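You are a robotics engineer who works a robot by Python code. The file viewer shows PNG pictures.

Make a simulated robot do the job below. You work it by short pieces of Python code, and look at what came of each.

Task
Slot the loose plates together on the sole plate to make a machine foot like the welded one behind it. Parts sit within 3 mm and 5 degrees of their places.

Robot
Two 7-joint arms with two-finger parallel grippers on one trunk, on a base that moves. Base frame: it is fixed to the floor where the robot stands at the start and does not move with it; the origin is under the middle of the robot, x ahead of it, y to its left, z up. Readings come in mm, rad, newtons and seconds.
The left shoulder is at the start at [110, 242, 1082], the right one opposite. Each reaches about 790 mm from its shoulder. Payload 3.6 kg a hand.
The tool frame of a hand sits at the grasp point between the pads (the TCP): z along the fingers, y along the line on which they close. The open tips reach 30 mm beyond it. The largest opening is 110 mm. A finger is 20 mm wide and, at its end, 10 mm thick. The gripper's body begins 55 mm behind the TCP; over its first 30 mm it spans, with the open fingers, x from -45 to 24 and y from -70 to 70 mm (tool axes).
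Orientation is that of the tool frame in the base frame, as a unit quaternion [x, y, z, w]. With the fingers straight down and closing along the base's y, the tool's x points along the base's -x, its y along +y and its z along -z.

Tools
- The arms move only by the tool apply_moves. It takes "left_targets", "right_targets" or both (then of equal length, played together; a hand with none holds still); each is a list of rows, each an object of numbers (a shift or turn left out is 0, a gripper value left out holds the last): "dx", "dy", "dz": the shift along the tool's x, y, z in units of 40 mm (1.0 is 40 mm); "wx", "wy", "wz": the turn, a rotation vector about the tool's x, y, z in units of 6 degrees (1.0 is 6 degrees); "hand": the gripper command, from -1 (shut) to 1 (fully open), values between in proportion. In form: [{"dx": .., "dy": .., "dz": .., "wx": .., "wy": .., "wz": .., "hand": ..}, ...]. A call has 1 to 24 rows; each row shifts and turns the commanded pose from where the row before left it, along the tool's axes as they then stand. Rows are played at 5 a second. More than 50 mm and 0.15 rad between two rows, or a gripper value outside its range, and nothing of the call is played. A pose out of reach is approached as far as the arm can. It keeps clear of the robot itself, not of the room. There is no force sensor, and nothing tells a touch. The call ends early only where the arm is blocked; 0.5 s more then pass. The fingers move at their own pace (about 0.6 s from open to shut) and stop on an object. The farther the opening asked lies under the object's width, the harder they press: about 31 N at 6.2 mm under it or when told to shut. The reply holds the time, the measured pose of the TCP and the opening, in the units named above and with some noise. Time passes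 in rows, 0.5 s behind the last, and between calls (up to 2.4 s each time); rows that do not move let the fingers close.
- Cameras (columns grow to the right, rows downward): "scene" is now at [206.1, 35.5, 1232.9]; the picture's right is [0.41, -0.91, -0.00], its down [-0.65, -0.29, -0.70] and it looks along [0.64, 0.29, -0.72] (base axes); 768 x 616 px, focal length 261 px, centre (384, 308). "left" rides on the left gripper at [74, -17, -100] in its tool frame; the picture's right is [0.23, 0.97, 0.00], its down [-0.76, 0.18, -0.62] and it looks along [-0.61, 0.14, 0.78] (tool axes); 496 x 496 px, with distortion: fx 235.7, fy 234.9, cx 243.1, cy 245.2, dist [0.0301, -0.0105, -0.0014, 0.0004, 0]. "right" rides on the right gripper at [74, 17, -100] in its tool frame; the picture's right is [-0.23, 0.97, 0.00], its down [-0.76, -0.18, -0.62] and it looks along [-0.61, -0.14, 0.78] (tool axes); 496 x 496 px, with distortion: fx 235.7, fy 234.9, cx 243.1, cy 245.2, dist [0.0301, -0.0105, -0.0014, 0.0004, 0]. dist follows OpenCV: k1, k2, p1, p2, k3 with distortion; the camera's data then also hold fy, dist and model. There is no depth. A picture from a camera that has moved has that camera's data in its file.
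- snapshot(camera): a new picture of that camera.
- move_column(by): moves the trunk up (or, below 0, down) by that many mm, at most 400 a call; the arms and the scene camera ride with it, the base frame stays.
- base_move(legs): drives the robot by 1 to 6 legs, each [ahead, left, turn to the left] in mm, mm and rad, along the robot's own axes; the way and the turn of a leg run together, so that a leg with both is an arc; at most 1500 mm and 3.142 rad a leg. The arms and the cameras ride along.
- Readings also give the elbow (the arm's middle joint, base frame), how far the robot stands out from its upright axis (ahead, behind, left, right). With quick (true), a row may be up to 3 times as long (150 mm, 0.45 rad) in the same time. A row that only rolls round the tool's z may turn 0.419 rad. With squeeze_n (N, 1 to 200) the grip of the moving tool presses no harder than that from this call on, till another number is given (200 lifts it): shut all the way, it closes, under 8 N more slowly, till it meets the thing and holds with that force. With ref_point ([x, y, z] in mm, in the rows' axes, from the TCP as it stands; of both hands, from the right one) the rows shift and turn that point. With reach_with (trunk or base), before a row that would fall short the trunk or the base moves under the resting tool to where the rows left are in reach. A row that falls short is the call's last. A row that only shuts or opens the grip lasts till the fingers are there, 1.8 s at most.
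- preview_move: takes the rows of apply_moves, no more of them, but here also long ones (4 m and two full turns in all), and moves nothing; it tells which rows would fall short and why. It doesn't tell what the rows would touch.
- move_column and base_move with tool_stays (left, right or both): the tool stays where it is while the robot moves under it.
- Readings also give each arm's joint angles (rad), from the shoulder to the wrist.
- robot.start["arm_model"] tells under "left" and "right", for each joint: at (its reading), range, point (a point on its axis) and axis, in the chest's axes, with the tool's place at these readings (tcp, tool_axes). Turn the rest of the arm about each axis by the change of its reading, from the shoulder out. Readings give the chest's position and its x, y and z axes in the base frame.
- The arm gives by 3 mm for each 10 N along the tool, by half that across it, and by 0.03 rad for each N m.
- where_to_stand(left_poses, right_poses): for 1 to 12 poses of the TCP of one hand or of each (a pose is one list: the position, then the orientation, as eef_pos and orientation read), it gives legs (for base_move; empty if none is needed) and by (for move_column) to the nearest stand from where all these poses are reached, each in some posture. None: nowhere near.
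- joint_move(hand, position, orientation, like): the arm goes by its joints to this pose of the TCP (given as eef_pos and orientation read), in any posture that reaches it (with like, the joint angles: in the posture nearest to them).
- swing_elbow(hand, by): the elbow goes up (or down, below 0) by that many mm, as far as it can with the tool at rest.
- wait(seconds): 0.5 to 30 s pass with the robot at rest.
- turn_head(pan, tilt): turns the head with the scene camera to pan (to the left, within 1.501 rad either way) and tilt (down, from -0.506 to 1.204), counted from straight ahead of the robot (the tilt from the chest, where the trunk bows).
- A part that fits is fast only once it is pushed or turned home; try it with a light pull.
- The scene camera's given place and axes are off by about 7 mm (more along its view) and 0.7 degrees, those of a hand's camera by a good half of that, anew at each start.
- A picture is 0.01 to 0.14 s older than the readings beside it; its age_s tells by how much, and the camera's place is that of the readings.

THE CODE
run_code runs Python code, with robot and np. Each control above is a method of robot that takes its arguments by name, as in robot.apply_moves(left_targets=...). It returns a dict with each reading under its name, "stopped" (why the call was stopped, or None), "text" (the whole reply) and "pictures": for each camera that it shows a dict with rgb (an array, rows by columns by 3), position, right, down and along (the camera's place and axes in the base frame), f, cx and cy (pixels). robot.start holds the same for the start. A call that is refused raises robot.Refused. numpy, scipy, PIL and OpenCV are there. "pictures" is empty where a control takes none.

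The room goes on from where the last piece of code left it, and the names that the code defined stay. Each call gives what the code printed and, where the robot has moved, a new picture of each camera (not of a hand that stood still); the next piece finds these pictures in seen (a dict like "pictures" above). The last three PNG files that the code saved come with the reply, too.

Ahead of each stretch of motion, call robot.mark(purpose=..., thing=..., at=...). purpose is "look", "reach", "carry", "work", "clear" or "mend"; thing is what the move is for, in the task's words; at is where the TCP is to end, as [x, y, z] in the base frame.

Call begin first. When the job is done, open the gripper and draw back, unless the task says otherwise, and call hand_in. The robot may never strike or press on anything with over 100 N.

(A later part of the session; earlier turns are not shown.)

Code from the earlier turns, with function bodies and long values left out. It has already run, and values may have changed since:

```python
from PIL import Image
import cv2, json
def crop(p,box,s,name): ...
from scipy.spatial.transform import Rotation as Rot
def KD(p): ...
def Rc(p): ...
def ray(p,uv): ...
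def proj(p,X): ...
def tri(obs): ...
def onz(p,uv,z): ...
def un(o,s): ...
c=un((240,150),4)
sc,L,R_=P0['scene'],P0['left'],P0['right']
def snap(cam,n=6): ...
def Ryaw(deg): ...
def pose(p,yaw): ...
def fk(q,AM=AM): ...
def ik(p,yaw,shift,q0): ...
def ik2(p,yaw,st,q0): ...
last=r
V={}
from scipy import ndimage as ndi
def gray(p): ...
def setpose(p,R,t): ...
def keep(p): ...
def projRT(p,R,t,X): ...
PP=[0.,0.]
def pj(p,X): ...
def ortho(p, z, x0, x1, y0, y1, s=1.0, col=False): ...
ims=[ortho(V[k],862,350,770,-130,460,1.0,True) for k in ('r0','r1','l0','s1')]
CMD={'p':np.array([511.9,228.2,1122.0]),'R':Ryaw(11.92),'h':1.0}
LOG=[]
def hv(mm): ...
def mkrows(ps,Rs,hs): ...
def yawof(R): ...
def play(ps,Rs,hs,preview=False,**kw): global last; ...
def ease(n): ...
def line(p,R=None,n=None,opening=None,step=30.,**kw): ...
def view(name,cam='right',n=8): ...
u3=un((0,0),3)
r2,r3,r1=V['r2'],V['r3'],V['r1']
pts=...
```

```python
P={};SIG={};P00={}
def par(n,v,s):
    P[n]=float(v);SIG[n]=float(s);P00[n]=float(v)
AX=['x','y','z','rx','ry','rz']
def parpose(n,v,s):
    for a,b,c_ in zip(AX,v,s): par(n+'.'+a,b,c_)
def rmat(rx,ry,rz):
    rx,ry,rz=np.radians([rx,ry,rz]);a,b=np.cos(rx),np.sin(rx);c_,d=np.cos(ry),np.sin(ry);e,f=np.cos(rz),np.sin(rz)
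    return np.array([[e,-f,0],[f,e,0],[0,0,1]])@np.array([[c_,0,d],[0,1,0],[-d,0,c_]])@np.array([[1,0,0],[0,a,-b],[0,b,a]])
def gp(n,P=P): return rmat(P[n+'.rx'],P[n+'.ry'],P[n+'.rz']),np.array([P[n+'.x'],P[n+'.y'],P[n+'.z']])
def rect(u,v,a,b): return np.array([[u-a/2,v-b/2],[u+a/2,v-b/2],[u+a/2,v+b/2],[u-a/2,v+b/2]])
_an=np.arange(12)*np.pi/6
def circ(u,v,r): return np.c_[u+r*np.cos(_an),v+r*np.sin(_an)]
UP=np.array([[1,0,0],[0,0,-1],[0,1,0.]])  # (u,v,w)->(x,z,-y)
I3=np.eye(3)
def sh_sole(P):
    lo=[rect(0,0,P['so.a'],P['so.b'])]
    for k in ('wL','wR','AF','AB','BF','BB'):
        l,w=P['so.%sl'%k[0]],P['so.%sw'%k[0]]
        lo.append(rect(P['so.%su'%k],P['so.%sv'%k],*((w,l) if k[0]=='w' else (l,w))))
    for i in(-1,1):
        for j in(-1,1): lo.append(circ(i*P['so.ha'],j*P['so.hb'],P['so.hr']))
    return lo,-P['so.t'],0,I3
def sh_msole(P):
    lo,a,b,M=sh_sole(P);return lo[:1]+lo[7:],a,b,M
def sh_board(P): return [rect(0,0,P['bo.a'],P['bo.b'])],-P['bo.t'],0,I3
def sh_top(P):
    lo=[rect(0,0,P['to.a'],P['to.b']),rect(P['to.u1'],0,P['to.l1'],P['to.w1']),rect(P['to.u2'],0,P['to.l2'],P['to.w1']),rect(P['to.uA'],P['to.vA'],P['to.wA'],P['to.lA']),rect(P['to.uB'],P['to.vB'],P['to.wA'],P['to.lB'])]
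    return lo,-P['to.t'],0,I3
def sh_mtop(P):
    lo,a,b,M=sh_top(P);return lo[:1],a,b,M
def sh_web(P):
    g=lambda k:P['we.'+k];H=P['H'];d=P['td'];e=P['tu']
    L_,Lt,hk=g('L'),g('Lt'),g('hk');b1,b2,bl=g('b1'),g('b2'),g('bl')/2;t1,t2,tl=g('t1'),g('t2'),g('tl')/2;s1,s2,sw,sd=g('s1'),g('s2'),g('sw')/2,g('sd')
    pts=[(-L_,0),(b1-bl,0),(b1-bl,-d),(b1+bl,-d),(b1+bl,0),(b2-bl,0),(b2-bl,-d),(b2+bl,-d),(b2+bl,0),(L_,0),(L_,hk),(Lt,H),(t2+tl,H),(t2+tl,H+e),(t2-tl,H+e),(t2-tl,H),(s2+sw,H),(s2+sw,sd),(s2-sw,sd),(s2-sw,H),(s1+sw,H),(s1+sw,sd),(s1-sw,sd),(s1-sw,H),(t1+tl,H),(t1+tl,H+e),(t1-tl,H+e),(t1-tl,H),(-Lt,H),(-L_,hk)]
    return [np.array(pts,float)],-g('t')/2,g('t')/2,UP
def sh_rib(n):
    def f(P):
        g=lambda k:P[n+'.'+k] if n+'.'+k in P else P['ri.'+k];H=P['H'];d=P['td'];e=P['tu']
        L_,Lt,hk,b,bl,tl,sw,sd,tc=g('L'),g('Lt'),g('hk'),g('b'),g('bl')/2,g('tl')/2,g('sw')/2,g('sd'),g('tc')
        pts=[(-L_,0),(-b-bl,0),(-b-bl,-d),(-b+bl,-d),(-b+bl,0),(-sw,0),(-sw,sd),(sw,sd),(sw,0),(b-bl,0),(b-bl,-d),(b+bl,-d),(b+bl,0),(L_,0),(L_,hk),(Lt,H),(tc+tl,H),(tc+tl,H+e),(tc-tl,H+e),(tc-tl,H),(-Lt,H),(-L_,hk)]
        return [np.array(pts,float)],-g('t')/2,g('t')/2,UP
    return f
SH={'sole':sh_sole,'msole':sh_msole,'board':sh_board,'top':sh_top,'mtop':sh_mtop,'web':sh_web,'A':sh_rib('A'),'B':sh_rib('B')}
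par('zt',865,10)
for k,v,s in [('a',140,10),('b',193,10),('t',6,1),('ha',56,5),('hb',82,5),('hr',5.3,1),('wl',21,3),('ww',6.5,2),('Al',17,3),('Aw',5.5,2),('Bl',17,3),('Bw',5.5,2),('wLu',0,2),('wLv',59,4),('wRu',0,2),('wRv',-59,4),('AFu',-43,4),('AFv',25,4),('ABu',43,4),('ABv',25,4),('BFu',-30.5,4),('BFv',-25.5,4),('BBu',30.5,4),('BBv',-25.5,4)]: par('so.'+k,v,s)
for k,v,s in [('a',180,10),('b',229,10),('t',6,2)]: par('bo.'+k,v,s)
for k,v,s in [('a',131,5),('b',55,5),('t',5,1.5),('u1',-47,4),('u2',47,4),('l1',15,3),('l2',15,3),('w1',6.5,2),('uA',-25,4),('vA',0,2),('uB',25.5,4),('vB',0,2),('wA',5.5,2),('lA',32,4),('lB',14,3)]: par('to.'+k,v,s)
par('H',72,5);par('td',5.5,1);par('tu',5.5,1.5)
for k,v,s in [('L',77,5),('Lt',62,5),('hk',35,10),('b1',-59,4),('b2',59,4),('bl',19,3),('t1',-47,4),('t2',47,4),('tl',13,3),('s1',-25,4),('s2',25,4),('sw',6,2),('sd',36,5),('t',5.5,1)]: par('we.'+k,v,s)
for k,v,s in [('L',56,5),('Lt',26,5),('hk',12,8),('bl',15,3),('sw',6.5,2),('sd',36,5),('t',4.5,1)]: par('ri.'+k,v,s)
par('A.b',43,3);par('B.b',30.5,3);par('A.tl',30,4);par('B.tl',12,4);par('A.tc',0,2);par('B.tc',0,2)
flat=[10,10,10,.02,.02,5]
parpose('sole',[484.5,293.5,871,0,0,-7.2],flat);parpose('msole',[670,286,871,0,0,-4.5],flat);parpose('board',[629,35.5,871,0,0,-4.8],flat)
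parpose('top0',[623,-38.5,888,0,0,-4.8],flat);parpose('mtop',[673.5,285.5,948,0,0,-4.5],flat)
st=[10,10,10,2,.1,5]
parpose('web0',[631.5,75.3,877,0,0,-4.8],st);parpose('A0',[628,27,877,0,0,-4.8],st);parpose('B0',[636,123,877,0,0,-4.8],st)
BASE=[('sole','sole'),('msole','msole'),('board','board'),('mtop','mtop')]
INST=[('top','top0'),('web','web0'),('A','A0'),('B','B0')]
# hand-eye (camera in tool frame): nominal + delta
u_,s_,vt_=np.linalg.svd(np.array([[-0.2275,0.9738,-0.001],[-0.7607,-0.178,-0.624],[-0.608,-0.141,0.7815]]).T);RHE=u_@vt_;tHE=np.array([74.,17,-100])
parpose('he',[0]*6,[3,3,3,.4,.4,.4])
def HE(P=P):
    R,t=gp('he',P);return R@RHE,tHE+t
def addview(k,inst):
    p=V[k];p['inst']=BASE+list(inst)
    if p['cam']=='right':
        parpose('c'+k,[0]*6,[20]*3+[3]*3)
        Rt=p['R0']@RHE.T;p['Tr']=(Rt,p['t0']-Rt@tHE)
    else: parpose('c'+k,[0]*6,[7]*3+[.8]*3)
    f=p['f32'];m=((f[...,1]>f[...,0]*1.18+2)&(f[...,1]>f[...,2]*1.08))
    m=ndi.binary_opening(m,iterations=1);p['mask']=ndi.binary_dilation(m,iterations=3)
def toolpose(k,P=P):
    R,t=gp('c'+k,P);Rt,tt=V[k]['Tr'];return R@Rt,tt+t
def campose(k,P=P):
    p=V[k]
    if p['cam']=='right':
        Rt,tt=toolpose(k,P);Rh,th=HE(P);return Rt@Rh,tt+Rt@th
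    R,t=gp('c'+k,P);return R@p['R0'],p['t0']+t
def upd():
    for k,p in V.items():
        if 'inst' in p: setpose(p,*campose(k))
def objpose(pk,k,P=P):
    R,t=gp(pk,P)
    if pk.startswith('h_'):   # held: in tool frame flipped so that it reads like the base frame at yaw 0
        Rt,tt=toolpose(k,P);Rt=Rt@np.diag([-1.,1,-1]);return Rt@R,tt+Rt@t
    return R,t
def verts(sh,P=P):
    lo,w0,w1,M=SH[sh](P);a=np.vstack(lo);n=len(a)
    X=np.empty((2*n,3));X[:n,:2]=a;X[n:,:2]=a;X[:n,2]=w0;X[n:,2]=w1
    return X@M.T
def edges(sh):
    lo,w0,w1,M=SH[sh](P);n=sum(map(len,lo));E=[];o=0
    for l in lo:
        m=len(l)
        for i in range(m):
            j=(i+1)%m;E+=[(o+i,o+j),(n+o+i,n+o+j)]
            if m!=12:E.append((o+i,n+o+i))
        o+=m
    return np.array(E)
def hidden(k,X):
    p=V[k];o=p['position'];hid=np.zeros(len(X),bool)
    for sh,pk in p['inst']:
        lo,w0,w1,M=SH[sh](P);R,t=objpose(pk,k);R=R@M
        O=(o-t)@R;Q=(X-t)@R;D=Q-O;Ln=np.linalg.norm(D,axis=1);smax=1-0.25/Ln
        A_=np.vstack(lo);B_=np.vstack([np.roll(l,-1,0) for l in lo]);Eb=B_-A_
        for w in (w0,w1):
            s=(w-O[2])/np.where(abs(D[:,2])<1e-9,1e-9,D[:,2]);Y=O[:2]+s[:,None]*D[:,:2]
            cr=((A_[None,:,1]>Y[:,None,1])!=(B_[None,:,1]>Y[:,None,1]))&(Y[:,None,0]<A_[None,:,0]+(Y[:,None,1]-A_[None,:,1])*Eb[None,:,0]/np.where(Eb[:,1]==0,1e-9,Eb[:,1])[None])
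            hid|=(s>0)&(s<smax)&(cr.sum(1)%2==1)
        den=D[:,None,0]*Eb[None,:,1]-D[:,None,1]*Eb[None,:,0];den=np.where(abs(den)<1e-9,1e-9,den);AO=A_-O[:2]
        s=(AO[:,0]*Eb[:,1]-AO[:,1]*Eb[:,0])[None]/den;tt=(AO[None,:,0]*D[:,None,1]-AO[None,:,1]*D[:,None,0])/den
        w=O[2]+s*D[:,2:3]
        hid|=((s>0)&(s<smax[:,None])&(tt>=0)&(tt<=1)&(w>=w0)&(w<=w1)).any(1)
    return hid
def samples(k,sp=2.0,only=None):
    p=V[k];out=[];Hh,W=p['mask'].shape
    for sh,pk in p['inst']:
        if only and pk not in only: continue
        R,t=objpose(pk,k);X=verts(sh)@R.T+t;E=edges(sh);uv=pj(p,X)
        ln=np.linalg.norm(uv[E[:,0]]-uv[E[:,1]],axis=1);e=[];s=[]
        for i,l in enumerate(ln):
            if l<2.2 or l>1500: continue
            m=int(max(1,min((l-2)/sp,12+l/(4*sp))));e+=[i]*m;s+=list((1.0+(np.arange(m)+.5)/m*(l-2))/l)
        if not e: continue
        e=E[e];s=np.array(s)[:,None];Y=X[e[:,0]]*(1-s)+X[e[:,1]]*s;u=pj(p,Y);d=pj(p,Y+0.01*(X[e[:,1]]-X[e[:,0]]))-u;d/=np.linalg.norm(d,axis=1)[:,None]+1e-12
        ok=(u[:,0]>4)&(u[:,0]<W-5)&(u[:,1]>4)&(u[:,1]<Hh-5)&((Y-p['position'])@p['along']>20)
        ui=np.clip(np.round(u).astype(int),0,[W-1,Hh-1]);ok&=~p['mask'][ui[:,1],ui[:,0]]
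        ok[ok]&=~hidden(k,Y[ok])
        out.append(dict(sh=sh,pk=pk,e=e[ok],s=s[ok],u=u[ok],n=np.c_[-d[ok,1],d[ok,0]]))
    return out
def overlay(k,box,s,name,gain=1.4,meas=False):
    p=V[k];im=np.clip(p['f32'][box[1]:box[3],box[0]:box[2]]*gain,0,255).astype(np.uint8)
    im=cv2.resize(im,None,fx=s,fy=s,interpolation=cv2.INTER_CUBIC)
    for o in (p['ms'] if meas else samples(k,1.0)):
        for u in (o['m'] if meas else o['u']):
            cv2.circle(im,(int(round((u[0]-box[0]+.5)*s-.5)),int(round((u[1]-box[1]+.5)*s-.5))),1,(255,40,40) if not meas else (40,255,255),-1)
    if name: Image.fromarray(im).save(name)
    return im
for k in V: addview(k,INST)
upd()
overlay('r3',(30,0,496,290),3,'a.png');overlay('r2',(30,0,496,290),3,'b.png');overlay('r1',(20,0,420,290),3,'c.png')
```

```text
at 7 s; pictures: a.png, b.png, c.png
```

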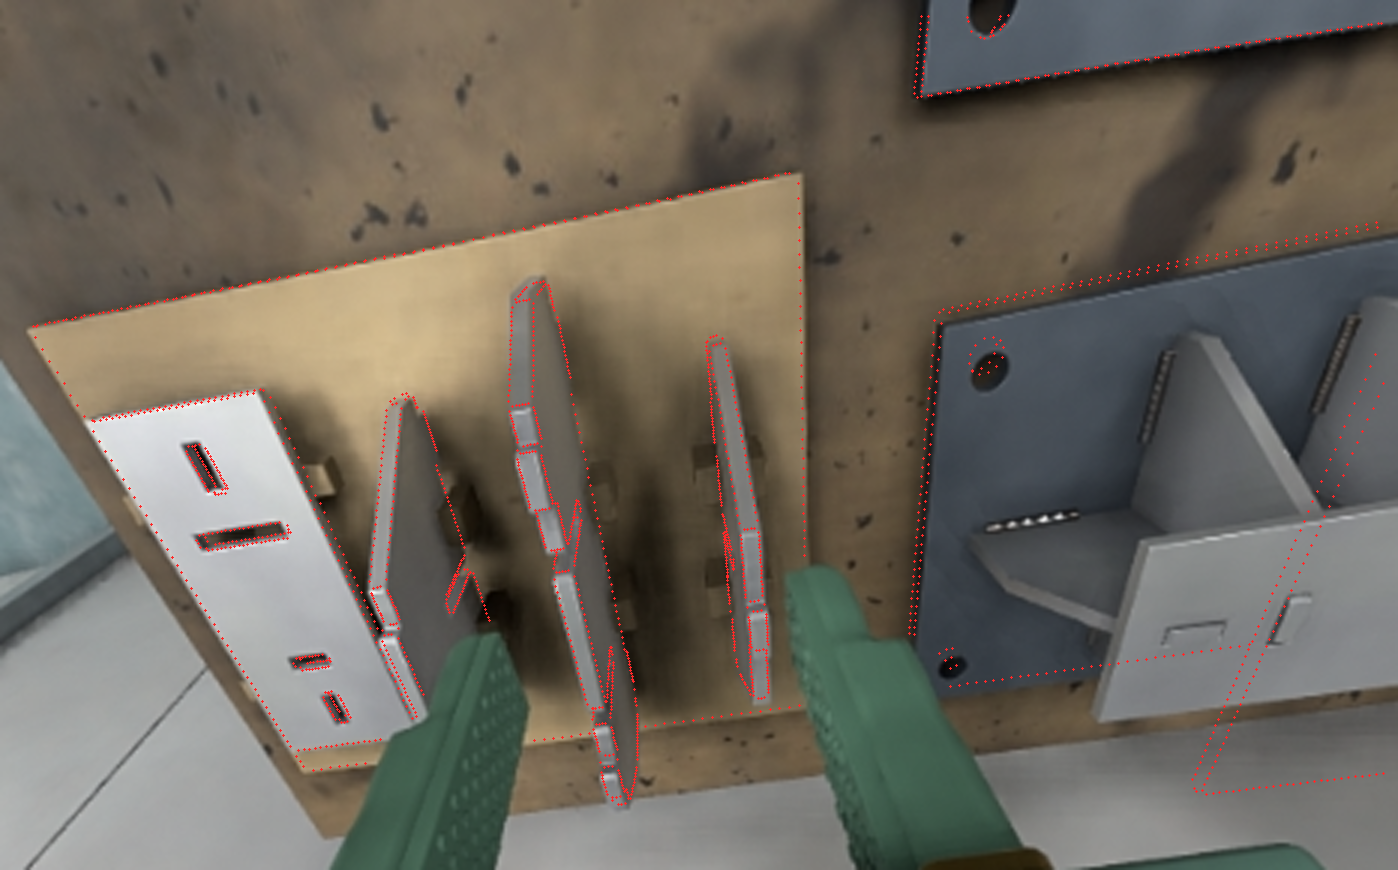

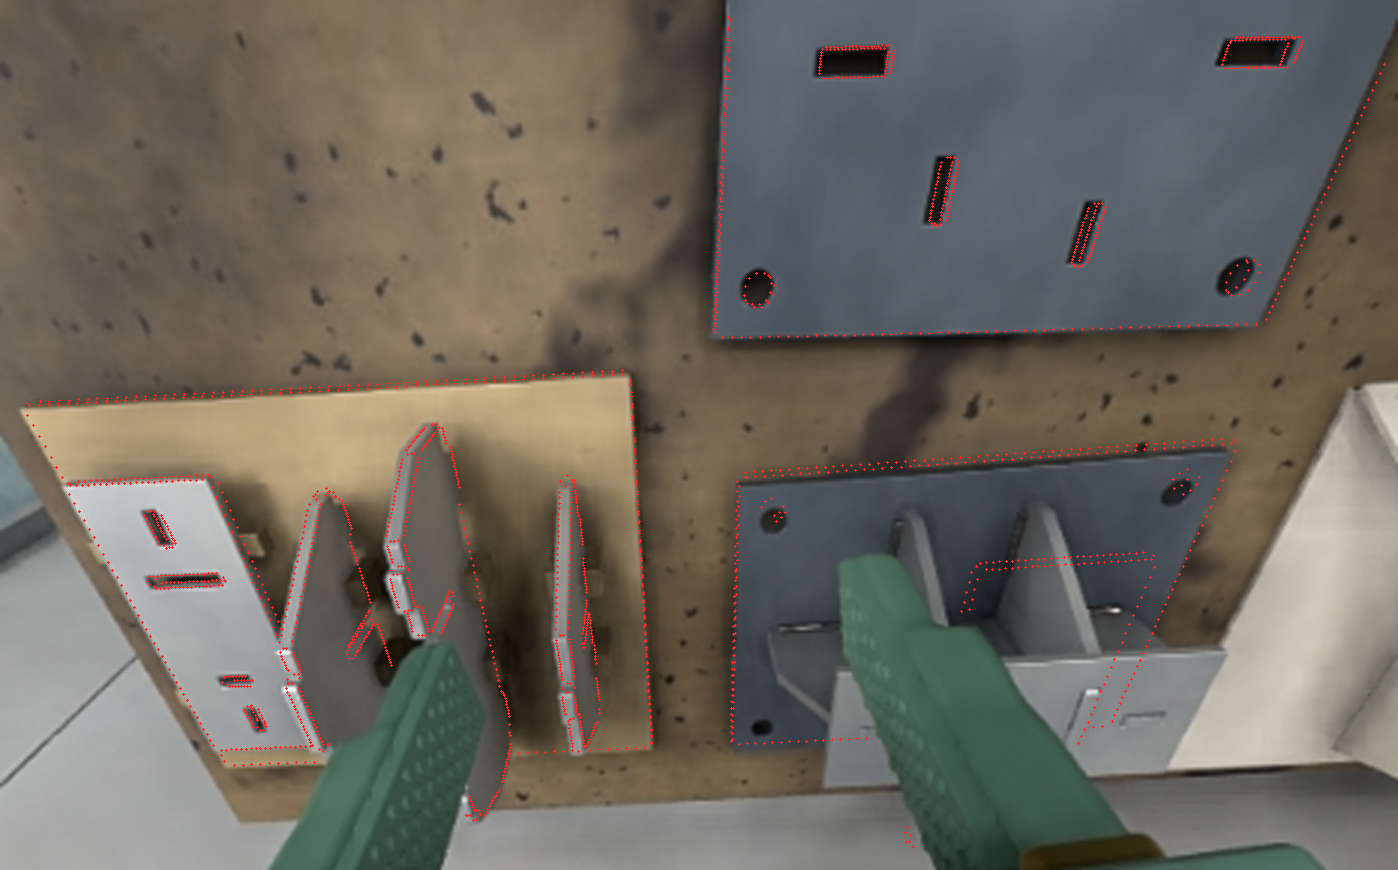

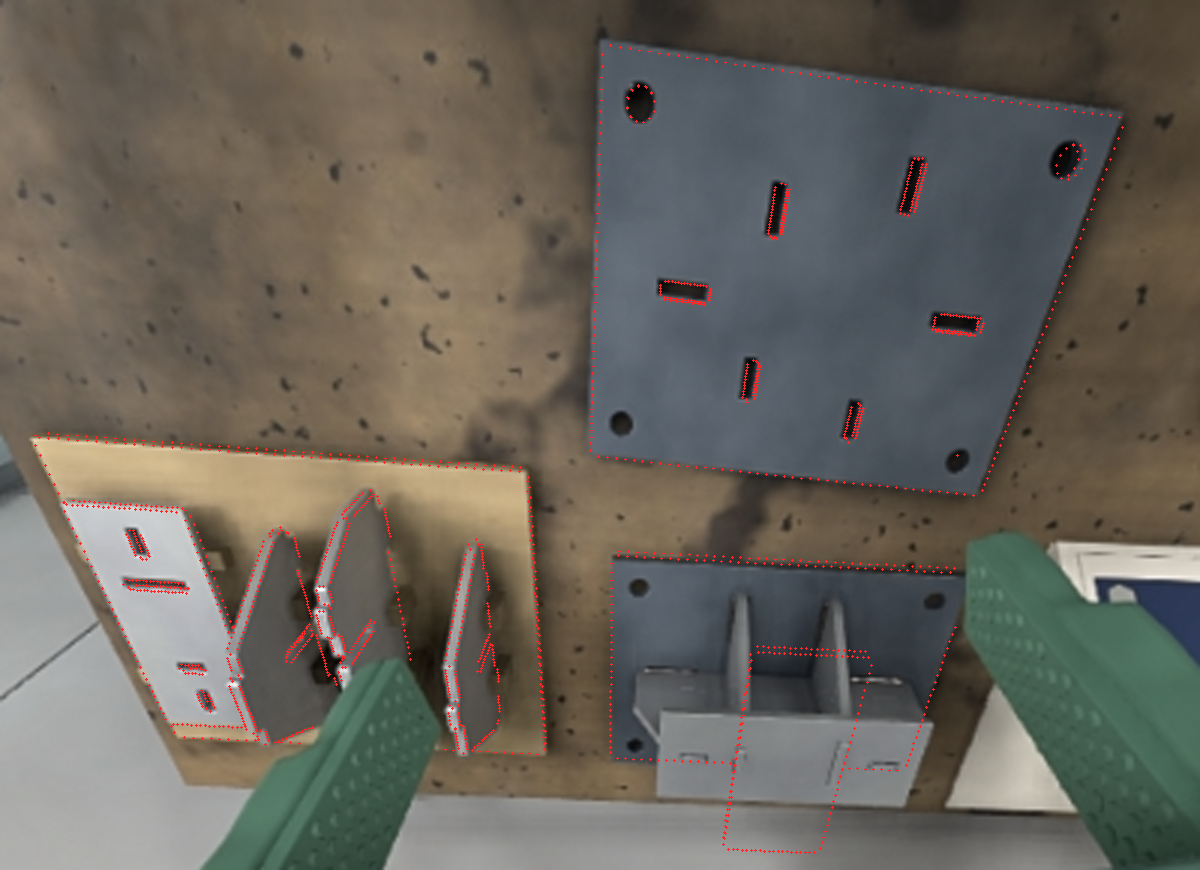

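```python
import time
from scipy.spatial import cKDTree
def setp(n,**kw):
    for a,v in kw.items(): P[n+'.'+a]=float(v);P00[n+'.'+a]=float(v)
setp('mtop',rz=-94.5);setp('msole',x=673.5,y=285.5);setp('sole',y=292)
wl=[5,5,5,.02,.02,3]
parpose('mweb',[673.5,285.5,871,0,0,-94.5],wl);parpose('mA',[675.5,310.4,871,0,0,-4.5],wl);parpose('mB',[671.5,260.3,871,0,0,-4.5],wl)
BASE=BASE[:4]+[('web','mweb'),('A','mA'),('B','mB')]
for k in V: V[k]['inst']=BASE+INST
def measure(k,rng=2.5,thr=2.5,only=None,amb=1.8):
    p=V[k];sm=samples(k,only=only);f=p['f32']
    if not sm: p['ms']=[];return
    U=np.vstack([o['u'] for o in sm]);N=np.vstack([o['n'] for o in sm]);ID=np.concatenate([i*10**6+o['e'][:,0]*1000+o['e'][:,1] for i,o in enumerate(sm)])
    bad=np.zeros(len(U),bool)
    pr=cKDTree(U).query_pairs(amb+1.5,output_type='ndarray')
    if len(pr):
        i,j=pr.T;dn=abs(((U[i]-U[j])*N[i]).sum(1));m=(ID[i]!=ID[j])&(abs((N[i]*N[j]).sum(1))>0.9)&(dn<amb)&(dn>0.45)
        bad[i[m]]=True;bad[j[m]]=True
    ts=np.arange(-rng-1,rng+1.01,0.25);o0=0;ms=[]
    for o in sm:
        b=bad[o0:o0+len(o['u'])];o0+=len(o['u'])
        if len(o['u'])==0: continue
        keepm=~b
        if o['sh'] in('sole','msole','top','board'):
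            nv=len(verts(o['sh']))//2;keepm&=(o['e']>=nv).all(1)
        if o['pk'] in('mweb','mA','mB'):
            v=verts(o['sh']);keepm&=(v[o['e']][:,:,2].max(1)>1)&(v[o['e']][:,:,2].min(1)<P['H']-1)&(abs(v[o['e']][:,:,0]).max(1)>35)
        u,n=o['u'][keepm],o['n'][keepm]
        if len(u)==0: continue
        tg=np.c_[n[:,1],-n[:,0]];pf=0
        for a in(-.8,0,.8):
            q=(u[:,None]+ts[None,:,None]*n[:,None]+a*tg[:,None]).astype(np.float32)
            pf=pf+cv2.remap(f,q[...,0],q[...,1],cv2.INTER_CUBIC)/3
        g=np.linalg.norm(pf[:,4:]-pf[:,:-4],axis=2)/np.sqrt(3);tt=ts[2:-2]
        pk=np.zeros_like(g,bool);pk[:,1:-1]=(g[:,1:-1]>=g[:,:-2])&(g[:,1:-1]>g[:,2:])
        sc_=np.where(pk,g*np.exp(-.5*(tt/(rng*.7))**2),0);i=np.clip(sc_.argmax(1),1,len(tt)-2);ar=np.arange(len(u))
        a,b_,c_=g[ar,i-1],g[ar,i],g[ar,i+1];d=tt[i]+0.25*0.5*(a-c_)/np.minimum(a-2*b_+c_,-1e-6)
        ok=(sc_.max(1)>0)&(b_>thr)&(abs(d)<=rng)
        ms.append(dict(sh=o['sh'],pk=o['pk'],e=o['e'][keepm][ok],s=o['s'][keepm][ok],n=n[ok],m=(u+d[:,None]*n)[ok],w=np.clip(b_[ok]/10,.3,1)))
    p['ms']=[m for m in ms if len(m['m'])]
# bench texture
TX=(375,745,-75,560);TS=0.75
def tabimg(k):
    p=V[k];x0,x1,y0,y1=TX;xs=np.arange(x1,x0,-TS);ys=np.arange(y1,y0,-TS)
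    X=np.stack(list(np.meshgrid(xs,ys,indexing='ij'))+[np.full((len(xs),len(ys)),P['zt'])],-1)
    uv=pj(p,X).astype(np.float32);f=cv2.remap(p['f32'],uv[...,0],uv[...,1],cv2.INTER_CUBIC,borderValue=0)
    m=cv2.remap((~p['mask']).astype(np.uint8),uv[...,0],uv[...,1],cv2.INTER_NEAREST,borderValue=0)>0
    m&=(uv[...,0]>2)&(uv[...,1]>2)&(uv[...,0]<p['mask'].shape[1]-3)&(uv[...,1]<p['mask'].shape[0]-3)
    Xs=X[::6,::6];ms=m[::6,::6].copy();h=np.zeros(ms.shape,bool);h[ms]=hidden(k,Xs[ms]+[0,0,.3])
    m&=~np.kron(ndi.binary_dilation(h),np.ones((6,6),bool))[:m.shape[0],:m.shape[1]]
    m&=(X[...,0]>366+(X[...,1]+87)*0.075+12)&(X[...,1]>-70-(X[...,0]-357)*0.07)&~((X[...,1]>395)&(X[...,0]>590))&~((X[...,1]>450)&(X[...,0]>415)&(X[...,0]<530))
    g=np.log(np.maximum(f.mean(2),5));g=cv2.GaussianBlur(g,(0,0),1.0)-cv2.GaussianBlur(g,(0,0),5)
    return g.astype(np.float32),m,xs,ys
TM={}
def tmatch(ka,kb,rng=8,cache=None):
    cache={} if cache is None else cache
    for k in(ka,kb):
        if k not in cache: cache[k]=tabimg(k)
    ga,ma,xs,ys=cache[ka];gb,mb,_,_=cache[kb];h=11
    m=ndi.minimum_filter(ma&mb,2*h+5);m[:h+rng+1]=0;m[-h-rng-1:]=0;m[:,:h+rng+1]=0;m[:,-h-rng-1:]=0
    c_=cv2.goodFeaturesToTrack(ga,120,0.02,12,mask=m.astype(np.uint8),blockSize=7) if m.any() else None
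    A=[];B=[]
    for x,y in ([] if c_ is None else c_[:,0].astype(int)):
        r=cv2.matchTemplate(gb[y-h-rng:y+h+rng+1,x-h-rng:x+h+rng+1],ga[y-h:y+h+1,x-h:x+h+1],cv2.TM_CCOEFF_NORMED)
        i,j=np.unravel_index(r.argmax(),r.shape)
        if r[i,j]<0.8 or i in(0,2*rng) or j in(0,2*rng): continue
        gx=np.array([r[i+1,j]-r[i-1,j],r[i,j+1]-r[i,j-1]])/2;hxy=(r[i+1,j+1]+r[i-1,j-1]-r[i+1,j-1]-r[i-1,j+1])/4
        Hs=np.array([[r[i+1,j]+r[i-1,j]-2*r[i,j],hxy],[hxy,r[i,j+1]+r[i,j-1]-2*r[i,j]]])
        if np.linalg.eigvalsh(Hs).max()>-0.02: continue
        d=-np.linalg.solve(Hs,gx)+[i-rng,j-rng]
        A.append([xs[y],ys[x],P['zt']]);B.append([xs[y]-d[0]*TS,ys[x]-d[1]*TS,P['zt']])
    if len(A)<3: TM.pop((ka,kb),None);return 0
    def nrm(k,X):
        Xc=(np.array(X)-V[k]['position'])@Rc(V[k]);return Xc/Xc[:,2:]
    da=np.linalg.norm(np.array(A)-V[ka]['position'],axis=1)/V[ka]['f'];db=np.linalg.norm(np.array(B)-V[kb]['position'],axis=1)/V[kb]['f']
    TM[(ka,kb)]=(nrm(ka,A),nrm(kb,B),1/(0.25*np.hypot(da,db)));return len(A)
def logR(R): return np.degrees(np.array([R[2,1]-R[1,2],R[0,2]-R[2,0],R[1,0]-R[0,1]])/2)
EXTRA=[]
class Rec(dict):
    def __getitem__(s,k): s.used.add(k);return dict.__getitem__(s,k)
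def blocks(views):
    B=[]
    for k in views:
        p=V[k];wv={'right':1.,'left':.5,'scene':.4}[p['cam']]
        for o in p.get('ms',[]):
            def f(P,k=k,o=o,p=p,wv=wv):
                R,t=objpose(o['pk'],k,P);v=verts(o['sh'],P);Y=(v[o['e'][:,0]]*(1-o['s'])+v[o['e'][:,1]]*o['s'])@R.T+t
                return ((projRT(p,*campose(k,P),Y)-o['m'])*o['n']).sum(1)*o['w']*wv/0.5
            B.append((f,0.8,('e',k,o['pk'])))
        if p['cam']=='right':
            def f(P,k=k,p=p):
                R,t=toolpose(k,P);r=[(t-p['Tr'][1])/0.8,logR(R@p['Tr'][0].T)/0.15]
                if 'read' in p: r+=[(t-p['read'][0])/0.7,logR(R@p['read'][1].as_matrix().T)/0.15]
                if 'cmd' in p and not p.get('touch'): r+=[(t-p['cmd'][0])/0.7,logR(R@p['cmd'][1].as_matrix().T)/0.25]
                return np.concatenate(r)*3
            B.append((f,None,('p',k)))
    for (ka,kb),(a,b,w) in TM.items():
        if ka in views and kb in views:
            def f(P,ka=ka,kb=kb,a=a,b=b,w=w):
                o=[]
                for k,n in((ka,a),(kb,b)):
                    R,t=campose(k,P);d=n@R.T;o.append(t[:2]+d[:,:2]*((P['zt']-t[2])/d[:,2:]))
                return ((o[0]-o[1])*w[:,None]).ravel()
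            B.append((f,1.5,('t',ka,kb)))
    for f in EXTRA: B.append((f,None,('x',)))
    return B
def solve(views,free=None,it=3,verbose=False):
    B=blocks(views);use=[]
    for f,_,_ in B:
        R=Rec(P);R.used=set();f(R);use.append([n for n in R.used if free is None or free(n)])
    names=sorted(set(sum(use,[])));ix={n:i for i,n in enumerate(names)};sg=np.array([SIG[n] for n in names])
    for _ in range(it):
        Hs=np.diag(1/sg**2);g=np.array([P[n]-P00[n] for n in names])/sg**2
        for (f,c_,tag),us in zip(B,use):
            if not us: continue
            r=f(P);J=np.empty((len(r),len(us)))
            for j,n in enumerate(us):
                v=P[n];P[n]=v+1e-3;J[:,j]=(f(P)-r)*1e3;P[n]=v
            w=np.ones(len(r)) if c_ is None else 1/(1+(r/c_)**2)
            ii=np.array([ix[n] for n in us]);Hs[np.ix_(ii,ii)]+=J.T@(J*w[:,None]);g[ii]+=J.T@(w*r)
        d=-np.linalg.solve(Hs,g)
        for n,x in zip(names,d): P[n]+=x
    upd();global SD;SD=dict(zip(names,np.sqrt(np.diag(np.linalg.inv(Hs)))))
    if verbose:
        st={}
        for f,c_,tag in B: st.setdefault(tag[:2],[]).append(f(P))
        print({'%s'%'/'.join(k):(len(np.concatenate(v)),round(float(np.median(abs(np.concatenate(v)))),2)) for k,v in st.items()})
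def show(*pre):
    for q in pre: print(q,' '.join('%s=%.2f(%.2f)'%(n[len(q):],P[n],SD.get(n,0)) for n in P if n.startswith(q)))
t0=time.time()
RV=['r0','r1','r2','r3'];cache={}
for a_,b_ in [('r1','r0'),('r1','r2'),('r2','r3'),('r1','r3'),('r1','l0'),('r1','l1'),('r1','s0'),('r1','s1')]: print(a_,b_,tmatch(a_,b_,22,cache))
solve(list(V),it=6,verbose=True);print(P['zt'],time.time()-t0);show('he.')
for k in V: show('c'+k+'.')
```

```text
r1 r0 52
r1 r2 47
r2 r3 20
r1 r3 19
r1 l0 52
r1 l1 22
r1 s0 72
r1 s1 72
{'p/r1': (12, 0.75), 'p/r0': (6, 0.26), 'p/r2': (18, 1.7), 'p/r3': (18, 0.89), 't/r1': (672, 0.15), 't/r2': (40, 0.27)}
864.2452554879092 3.944563627243042
he. x=-5.03(1.42) y=-0.09(1.58) z=1.15(2.23) rx=0.43(0.05) ry=0.11(0.08) rz=-0.09(0.08)
cr1. x=-0.07(0.16) y=-0.11(0.16) z=0.15(0.15) rx=-0.06(0.03) ry=-0.04(0.04) rz=-0.06(0.03)
cs1. x=8.33(1.48) y=1.47(1.57) z=-0.19(2.26) rx=-0.05(0.08) ry=-0.10(0.11) rz=0.35(0.09)
cl1. x=2.88(2.54) y=3.28(2.14) z=2.13(2.72) rx=0.08(0.19) ry=-0.55(0.31) rz=-0.25(0.13)
cr0. x=0.24(0.25) y=0.09(0.25) z=0.05(0.25) rx=0.01(0.04) ry=-0.03(0.05) rz=0.00(0.04)
cl0. x=1.79(1.54) y=1.66(1.73) z=4.00(2.31) rx=-0.12(0.11) ry=-0.67(0.12) rz=-0.19(0.10)
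cs0. x=5.27(1.32) y=3.16(1.46) z=-0.50(2.33) rx=0.11(0.07) ry=-0.09(0.09) rz=0.33(0.10)
cr2. x=-0.48(0.11) y=0.04(0.11) z=0.80(0.11) rx=0.12(0.03) ry=0.10(0.03) rz=-0.01(0.03)
cr3. x=-0.19(0.13) y=0.43(0.13) z=0.36(0.12) rx=-0.09(0.03) ry=0.08(0.03) rz=0.08(0.03)
at 7 s; pictures: none, as the robot has not moved
```

```python
for n in ['sole','msole','board','top0','mtop','web0','A0','B0','mweb','mA','mB']:
    setp(n,x=P[n+'.x']+4.5,y=P[n+'.y']+1.0,z=P[n+'.z']-0.5)
t0=time.time();cache={}
for a_,b_ in list(TM)+[('r2','r0'),('r3','r0')]: tmatch(a_,b_,5,cache)
for rng in (3.5,3,2.5,2):
    for k in V: measure(k,rng)
    if rng==3.5: solve(list(V),free=lambda n:n.split('.')[0] in ['sole','msole','board','top0','mtop','web0','A0','B0','mweb','mA','mB','bo'] and not n.endswith('rx'),it=3)
    else: solve(list(V),it=3,verbose=rng==2)
print(time.time()-t0)
show('zt','he.','sole.','so.','msole.','mweb.','mA.','mB.','mtop.','board.','bo.','top0.','to.','web0.','we.','A0.','B0.','ri.','A.','B.','H','td','tu')
overlay('r3',(30,70,330,290),5,'a.png');overlay('r2',(30,0,496,290),3,'b.png');overlay('s1',(180,290,520,570),4,'c.png',1.2)
```

```text
{'e/r1': (800, 0.23), 'p/r1': (12, 0.9), 'e/s1': (801, 0.13), 'e/l1': (232, 0.14), 'e/r0': (416, 0.25), 'p/r0': (6, 0.5), 'e/l0': (393, 0.13), 'e/s0': (579, 0.11), 'e/r2': (844, 0.24), 'p/r2': (18, 1.66), 'e/r3': (936, 0.22), 'p/r3': (18, 0.98), 't/r1': (762, 0.13), 't/r2': (106, 0.1), 't/r3': (16, 0.2)}
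23.90413761138916
zt =863.57(1.60)
he. x=-6.02(1.06) y=-0.02(1.14) z=1.93(1.60) rx=0.44(0.04) ry=0.15(0.05) rz=-0.12(0.07)
sole. x=488.79(1.11) y=289.50(1.15) z=871.05(1.60) rx=0.00(0.02) ry=0.00(0.02) rz=-7.16(0.08)
so. a=140.15(0.17) b=190.50(0.23) t=6.00(1.00) ha=55.09(0.10) hb=80.24(0.13) hr=5.62(0.06) wl=20.63(0.29) ww=5.67(0.14) Al=16.50(0.38) Aw=5.60(0.21) Bl=16.72(0.37) Bw=5.64(0.19) wLu=-0.09(0.11) wLv=58.30(0.20) wRu=-0.01(0.10) wRv=-58.21(0.23) AFu=-42.06(0.29) AFv=25.11(0.22) ABu=41.94(0.26) ABv=25.05(0.13) BFu=-30.01(0.35) BFv=-25.01(0.21) BBu=29.98(0.22) BBv=-25.09(0.12)
msole. x=677.07(1.20) y=283.46(1.27) z=870.87(1.63) rx=-0.00(0.02) ry=-0.00(0.02) rz=-4.04(0.12)
mweb. x=676.40(1.23) y=283.41(1.30) z=873.64(1.83) rx=-0.00(0.02) ry=-0.00(0.02) rz=-94.16(0.22)
mA. x=679.43(1.33) y=313.12(1.40) z=872.42(1.95) rx=-0.00(0.02) ry=-0.00(0.02) rz=-3.88(0.70)
mB. x=677.17(1.21) y=261.40(1.29) z=867.25(1.68) rx=0.00(0.02) ry=0.00(0.02) rz=-3.72(0.39)
mtop. x=676.63(1.20) y=283.12(1.28) z=946.89(1.60) rx=0.00(0.02) ry=-0.00(0.02) rz=-93.97(0.11)
board. x=634.32(1.12) y=33.94(1.20) z=871.99(1.61) rx=-0.00(0.02) ry=-0.00(0.02) rz=-4.52(0.08)
bo. a=179.93(0.30) b=230.26(0.30) t=6.00(2.00)
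top0. x=628.56(1.10) y=-41.14(1.20) z=887.10(1.61) rx=0.00(0.02) ry=0.00(0.02) rz=-4.55(0.10)
to. a=132.18(0.18) b=56.05(0.11) t=0.07(0.13) u1=-48.12(0.24) u2=47.80(0.36) l1=14.25(0.45) l2=14.18(0.68) w1=5.76(0.18) uA=-25.27(0.11) vA=0.06(0.26) uB=24.83(0.18) vB=0.04(0.31) wA=5.27(0.15) lA=30.90(0.51) lB=14.85(0.60)
web0. x=637.87(1.13) y=74.00(1.21) z=879.31(1.62) rx=-0.09(0.09) ry=-0.02(0.09) rz=-4.53(0.08)
we. L=79.27(0.23) Lt=62.26(0.25) hk=36.80(0.70) b1=-59.01(4.00) b2=59.00(4.00) bl=19.00(3.00) t1=-48.56(0.26) t2=47.24(0.54) tl=13.16(0.29) s1=-25.41(0.26) s2=23.66(0.42) sw=5.67(0.32) sd=35.37(0.81) t=4.86(0.06)
A0. x=633.68(1.11) y=26.40(1.21) z=879.28(1.62) rx=0.18(0.14) ry=0.00(0.09) rz=-4.40(0.18)
B0. x=641.08(1.15) y=122.15(1.21) z=879.87(1.63) rx=0.06(0.09) ry=-0.03(0.10) rz=-4.51(0.12)
ri. L=56.21(0.20) Lt=25.95(0.16) hk=11.49(0.50) bl=15.12(1.33) sw=5.28(0.44) sd=34.53(4.21) t=4.90(0.05)
A. b=41.91(0.66) tl=29.65(0.51) tc=-0.01(0.30)
B. b=30.52(3.00) tl=13.18(0.53) tc=-0.28(0.33)
H =70.16(0.34)
td =5.38(0.49)
tu =6.02(0.17)
at 7 s; pictures: a.png, b.png, c.png
```

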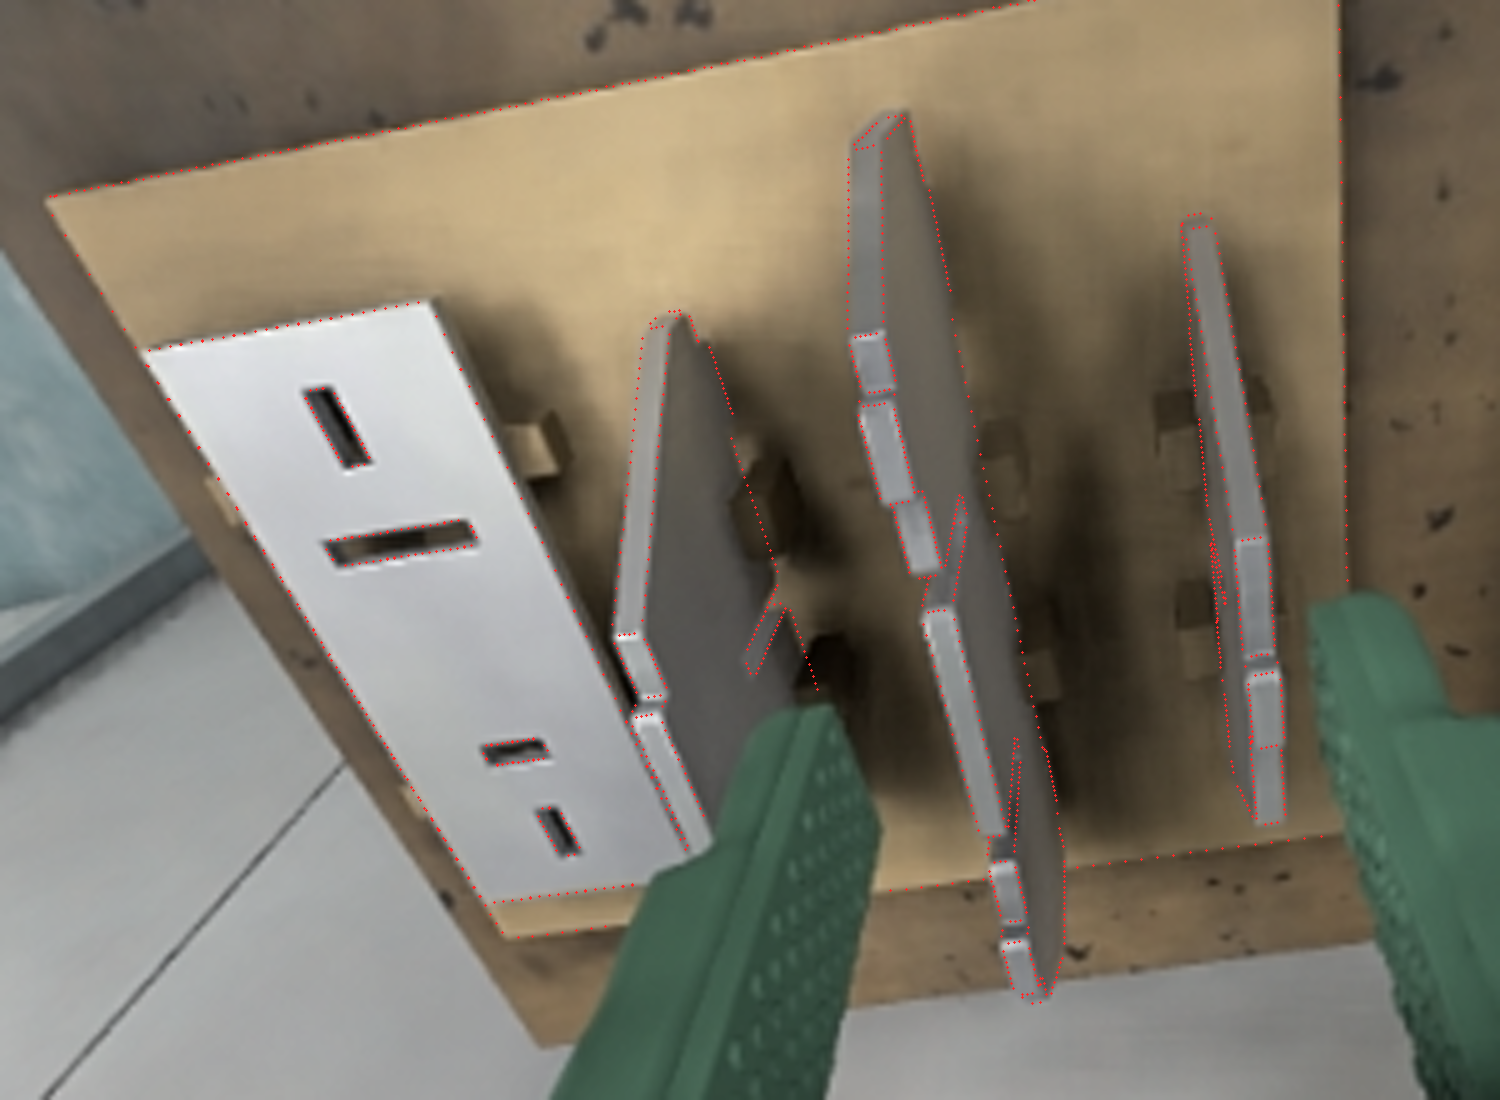

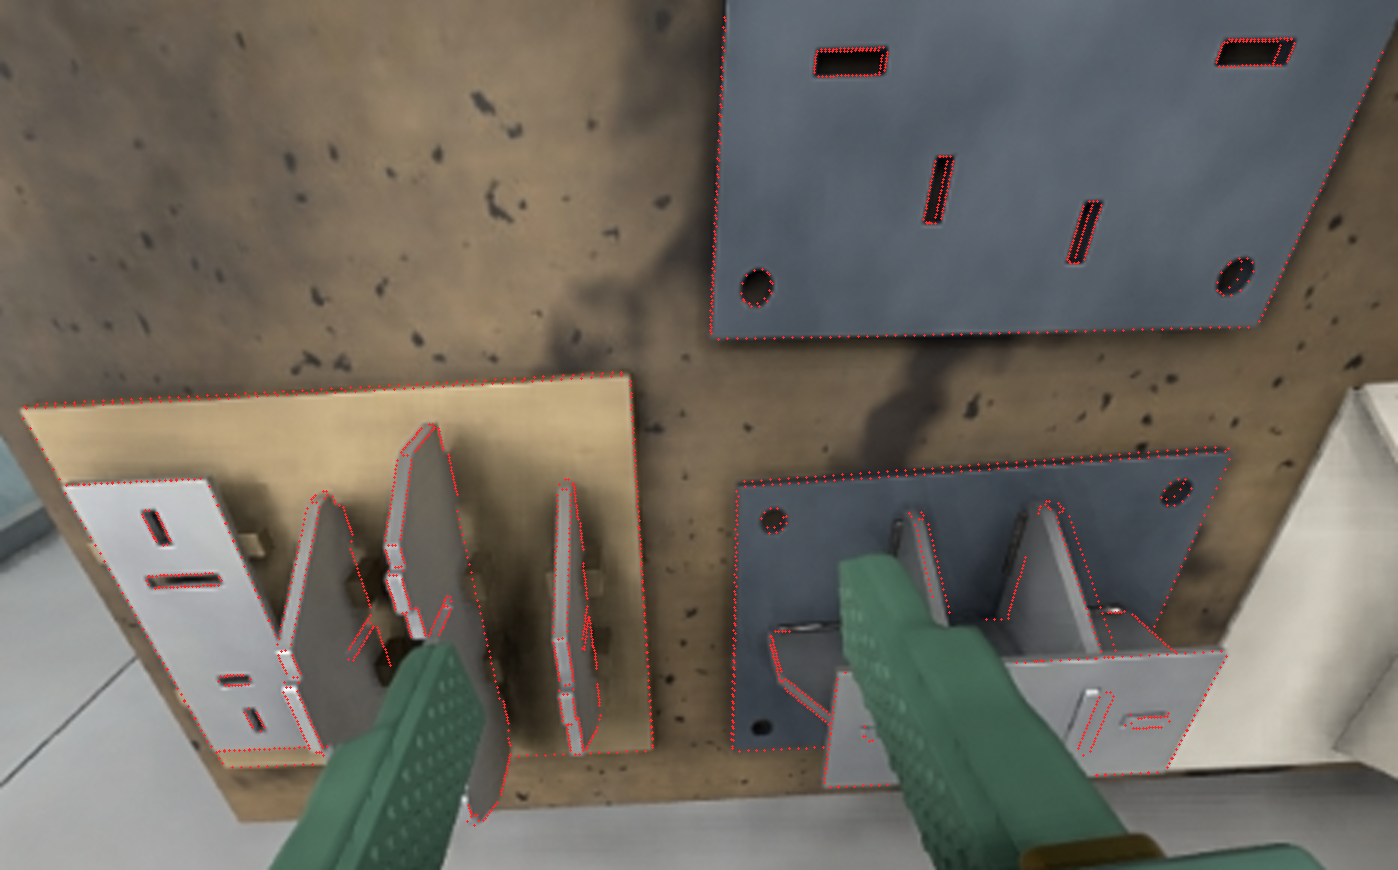

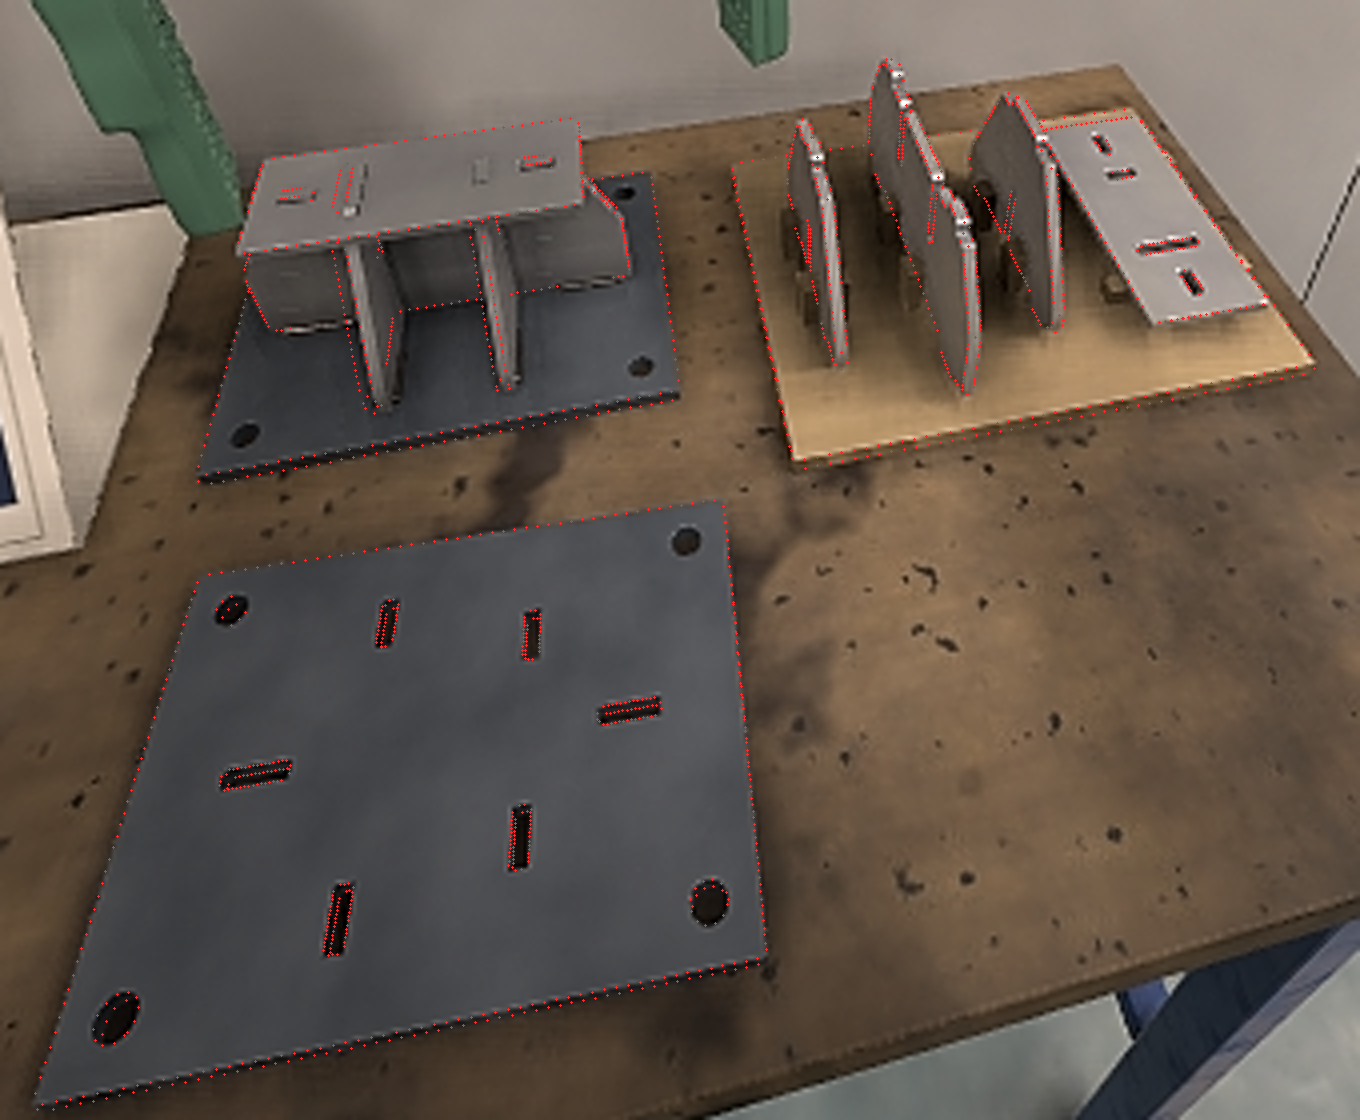

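```python
def fix(n,v,s=0.02): par(n,v,s)
for k,v in [('a',140),('b',190),('wLu',0),('wRu',0),('AFu',-42),('ABu',42),('AFv',25),('ABv',25),('BFu',-30),('BBu',30),('BFv',-25),('BBv',-25),('wLv',58),('wRv',-58)]: fix('so.'+k,v,0.15 if k in'ab' else 0.03)
fix('so.t',7.5,.1);fix('bo.t',8.4,.1);fix('to.t',5,.1)
for k,v in [('u1',-48),('u2',48),('uA',-25),('uB',25),('vA',0),('vB',0)]: fix('to.'+k,v,.03)
for k,v in [('b1',-58),('b2',58),('bl',20),('t1',-48),('t2',48),('s1',-25),('s2',25),('sd',35)]: fix('we.'+k,v,.03)
fix('A.b',42);fix('B.b',30);fix('A.tc',0);fix('B.tc',0);fix('ri.bl',16);fix('ri.sd',35,.3);fix('td',7,.5)
_objpose=objpose
REL={'mweb':(0,0,0,-90),'mA':(0,25,0,0),'mB':(0,-25,0,0),'mtop':(0,0,None,-90)}
def objpose(pk,k,P=P):
    if pk in REL:
        R,t=gp('msole',P);a=REL[pk];z=P['H']+P['to.t'] if a[2] is None else a[2]
        return R@rmat(0,0,a[3]),t+R@np.array([a[0],a[1],z])
    return _objpose(pk,k,P)
for rng in (2,1.8):
    for k in V: measure(k,rng)
    solve(list(V),it=3)
show('zt','he.','sole.','so.','msole.','board.','top0.','to.','web0.','we.','A0.','B0.','ri.','A.','B.','H','td','tu')
def fingers(k,op,box,s,name):
    p=V[k];im=np.clip(p['f32'][box[1]:box[3],box[0]:box[2]]*1.6,0,255).astype(np.uint8);im=cv2.resize(im,None,fx=s,fy=s,interpolation=cv2.INTER_CUBIC)
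    Rh,th=HE()
    for sg in(-1,1):
        y=sg*op/2;y2=y+sg*10
        for a,b in [((10,y,-50),(10,y,30)),((-10,y,-50),(-10,y,30)),((10,y,30),(-10,y,30)),((10,y2,30),(10,y2,10)),((10,y,30),(10,y2,30))]:
            for u in projRT(p,Rh,th,np.linspace(a,b,25)): cv2.circle(im,(int((u[0]-box[0]+.5)*s),int((u[1]-box[1]+.5)*s)),1,(255,40,40),-1)
    Image.fromarray(im).save(name)
fingers('r3',55,(110,170,400,335),5,'a.png');fingers('r1',110.2,(50,160,470,335),3,'b.png')
```

```text
zt =864.14(1.92)
he. x=-5.34(1.08) y=-0.37(1.24) z=1.72(1.92) rx=0.44(0.03) ry=0.17(0.04) rz=-0.12(0.07)
sole. x=487.98(1.14) y=288.88(1.22) z=871.67(1.92) rx=0.01(0.02) ry=0.00(0.02) rz=-7.16(0.08)
so. a=140.00(0.09) b=190.11(0.11) t=7.50(0.10) ha=55.02(0.08) hb=80.09(0.10) hr=5.61(0.06) wl=20.61(0.24) ww=5.65(0.14) Al=16.48(0.38) Aw=5.57(0.19) Bl=16.63(0.37) Bw=5.63(0.18) wLu=-0.00(0.03) wLv=58.00(0.03) wRu=0.00(0.03) wRv=-58.00(0.03) AFu=-42.00(0.03) AFv=25.00(0.03) ABu=42.00(0.03) ABv=25.00(0.03) BFu=-30.00(0.03) BFv=-25.00(0.03) BBu=30.00(0.03) BBv=-25.00(0.03)
msole. x=676.00(1.17) y=282.72(1.37) z=871.70(1.93) rx=-0.00(0.02) ry=0.00(0.02) rz=-4.06(0.09)
board. x=633.32(1.09) y=33.72(1.32) z=872.58(1.93) rx=0.00(0.02) ry=-0.00(0.02) rz=-4.52(0.08)
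top0. x=627.47(1.08) y=-41.22(1.33) z=887.74(1.93) rx=-0.00(0.02) ry=-0.00(0.02) rz=-4.56(0.11)
to. a=131.88(0.15) b=55.85(0.10) t=4.87(0.08) u1=-48.00(0.03) u2=48.00(0.03) l1=14.23(0.45) l2=14.32(0.69) w1=5.70(0.21) uA=-25.00(0.03) vA=0.00(0.03) uB=25.00(0.03) vB=0.00(0.03) wA=5.47(0.25) lA=30.86(0.51) lB=14.82(0.61)
web0. x=636.75(1.10) y=73.65(1.33) z=879.53(1.94) rx=-0.14(0.08) ry=-0.03(0.08) rz=-4.55(0.08)
we. L=79.86(0.11) Lt=62.05(0.17) hk=35.56(0.44) b1=-58.00(0.03) b2=58.00(0.03) bl=20.00(0.03) t1=-48.00(0.03) t2=48.00(0.03) tl=13.37(0.30) s1=-25.00(0.03) s2=25.00(0.03) sw=5.51(0.33) sd=35.00(0.03) t=4.83(0.06)
A0. x=632.87(1.09) y=25.54(1.33) z=879.82(1.94) rx=-0.33(0.10) ry=-0.06(0.09) rz=-4.69(0.14)
B0. x=640.06(1.13) y=121.80(1.33) z=880.11(1.94) rx=0.04(0.09) ry=-0.03(0.09) rz=-4.49(0.12)
ri. L=56.07(0.13) Lt=25.86(0.12) hk=11.51(0.31) bl=16.00(0.02) sw=5.89(0.32) sd=35.03(0.30) t=4.93(0.04)
A. b=42.00(0.02) tl=29.64(0.47) tc=-0.00(0.02)
B. b=30.00(0.02) tl=13.19(0.46) tc=-0.00(0.02)
H =70.48(0.15)
td =6.37(0.34)
tu =5.75(0.17)
at 7 s; pictures: a.png, b.png
```

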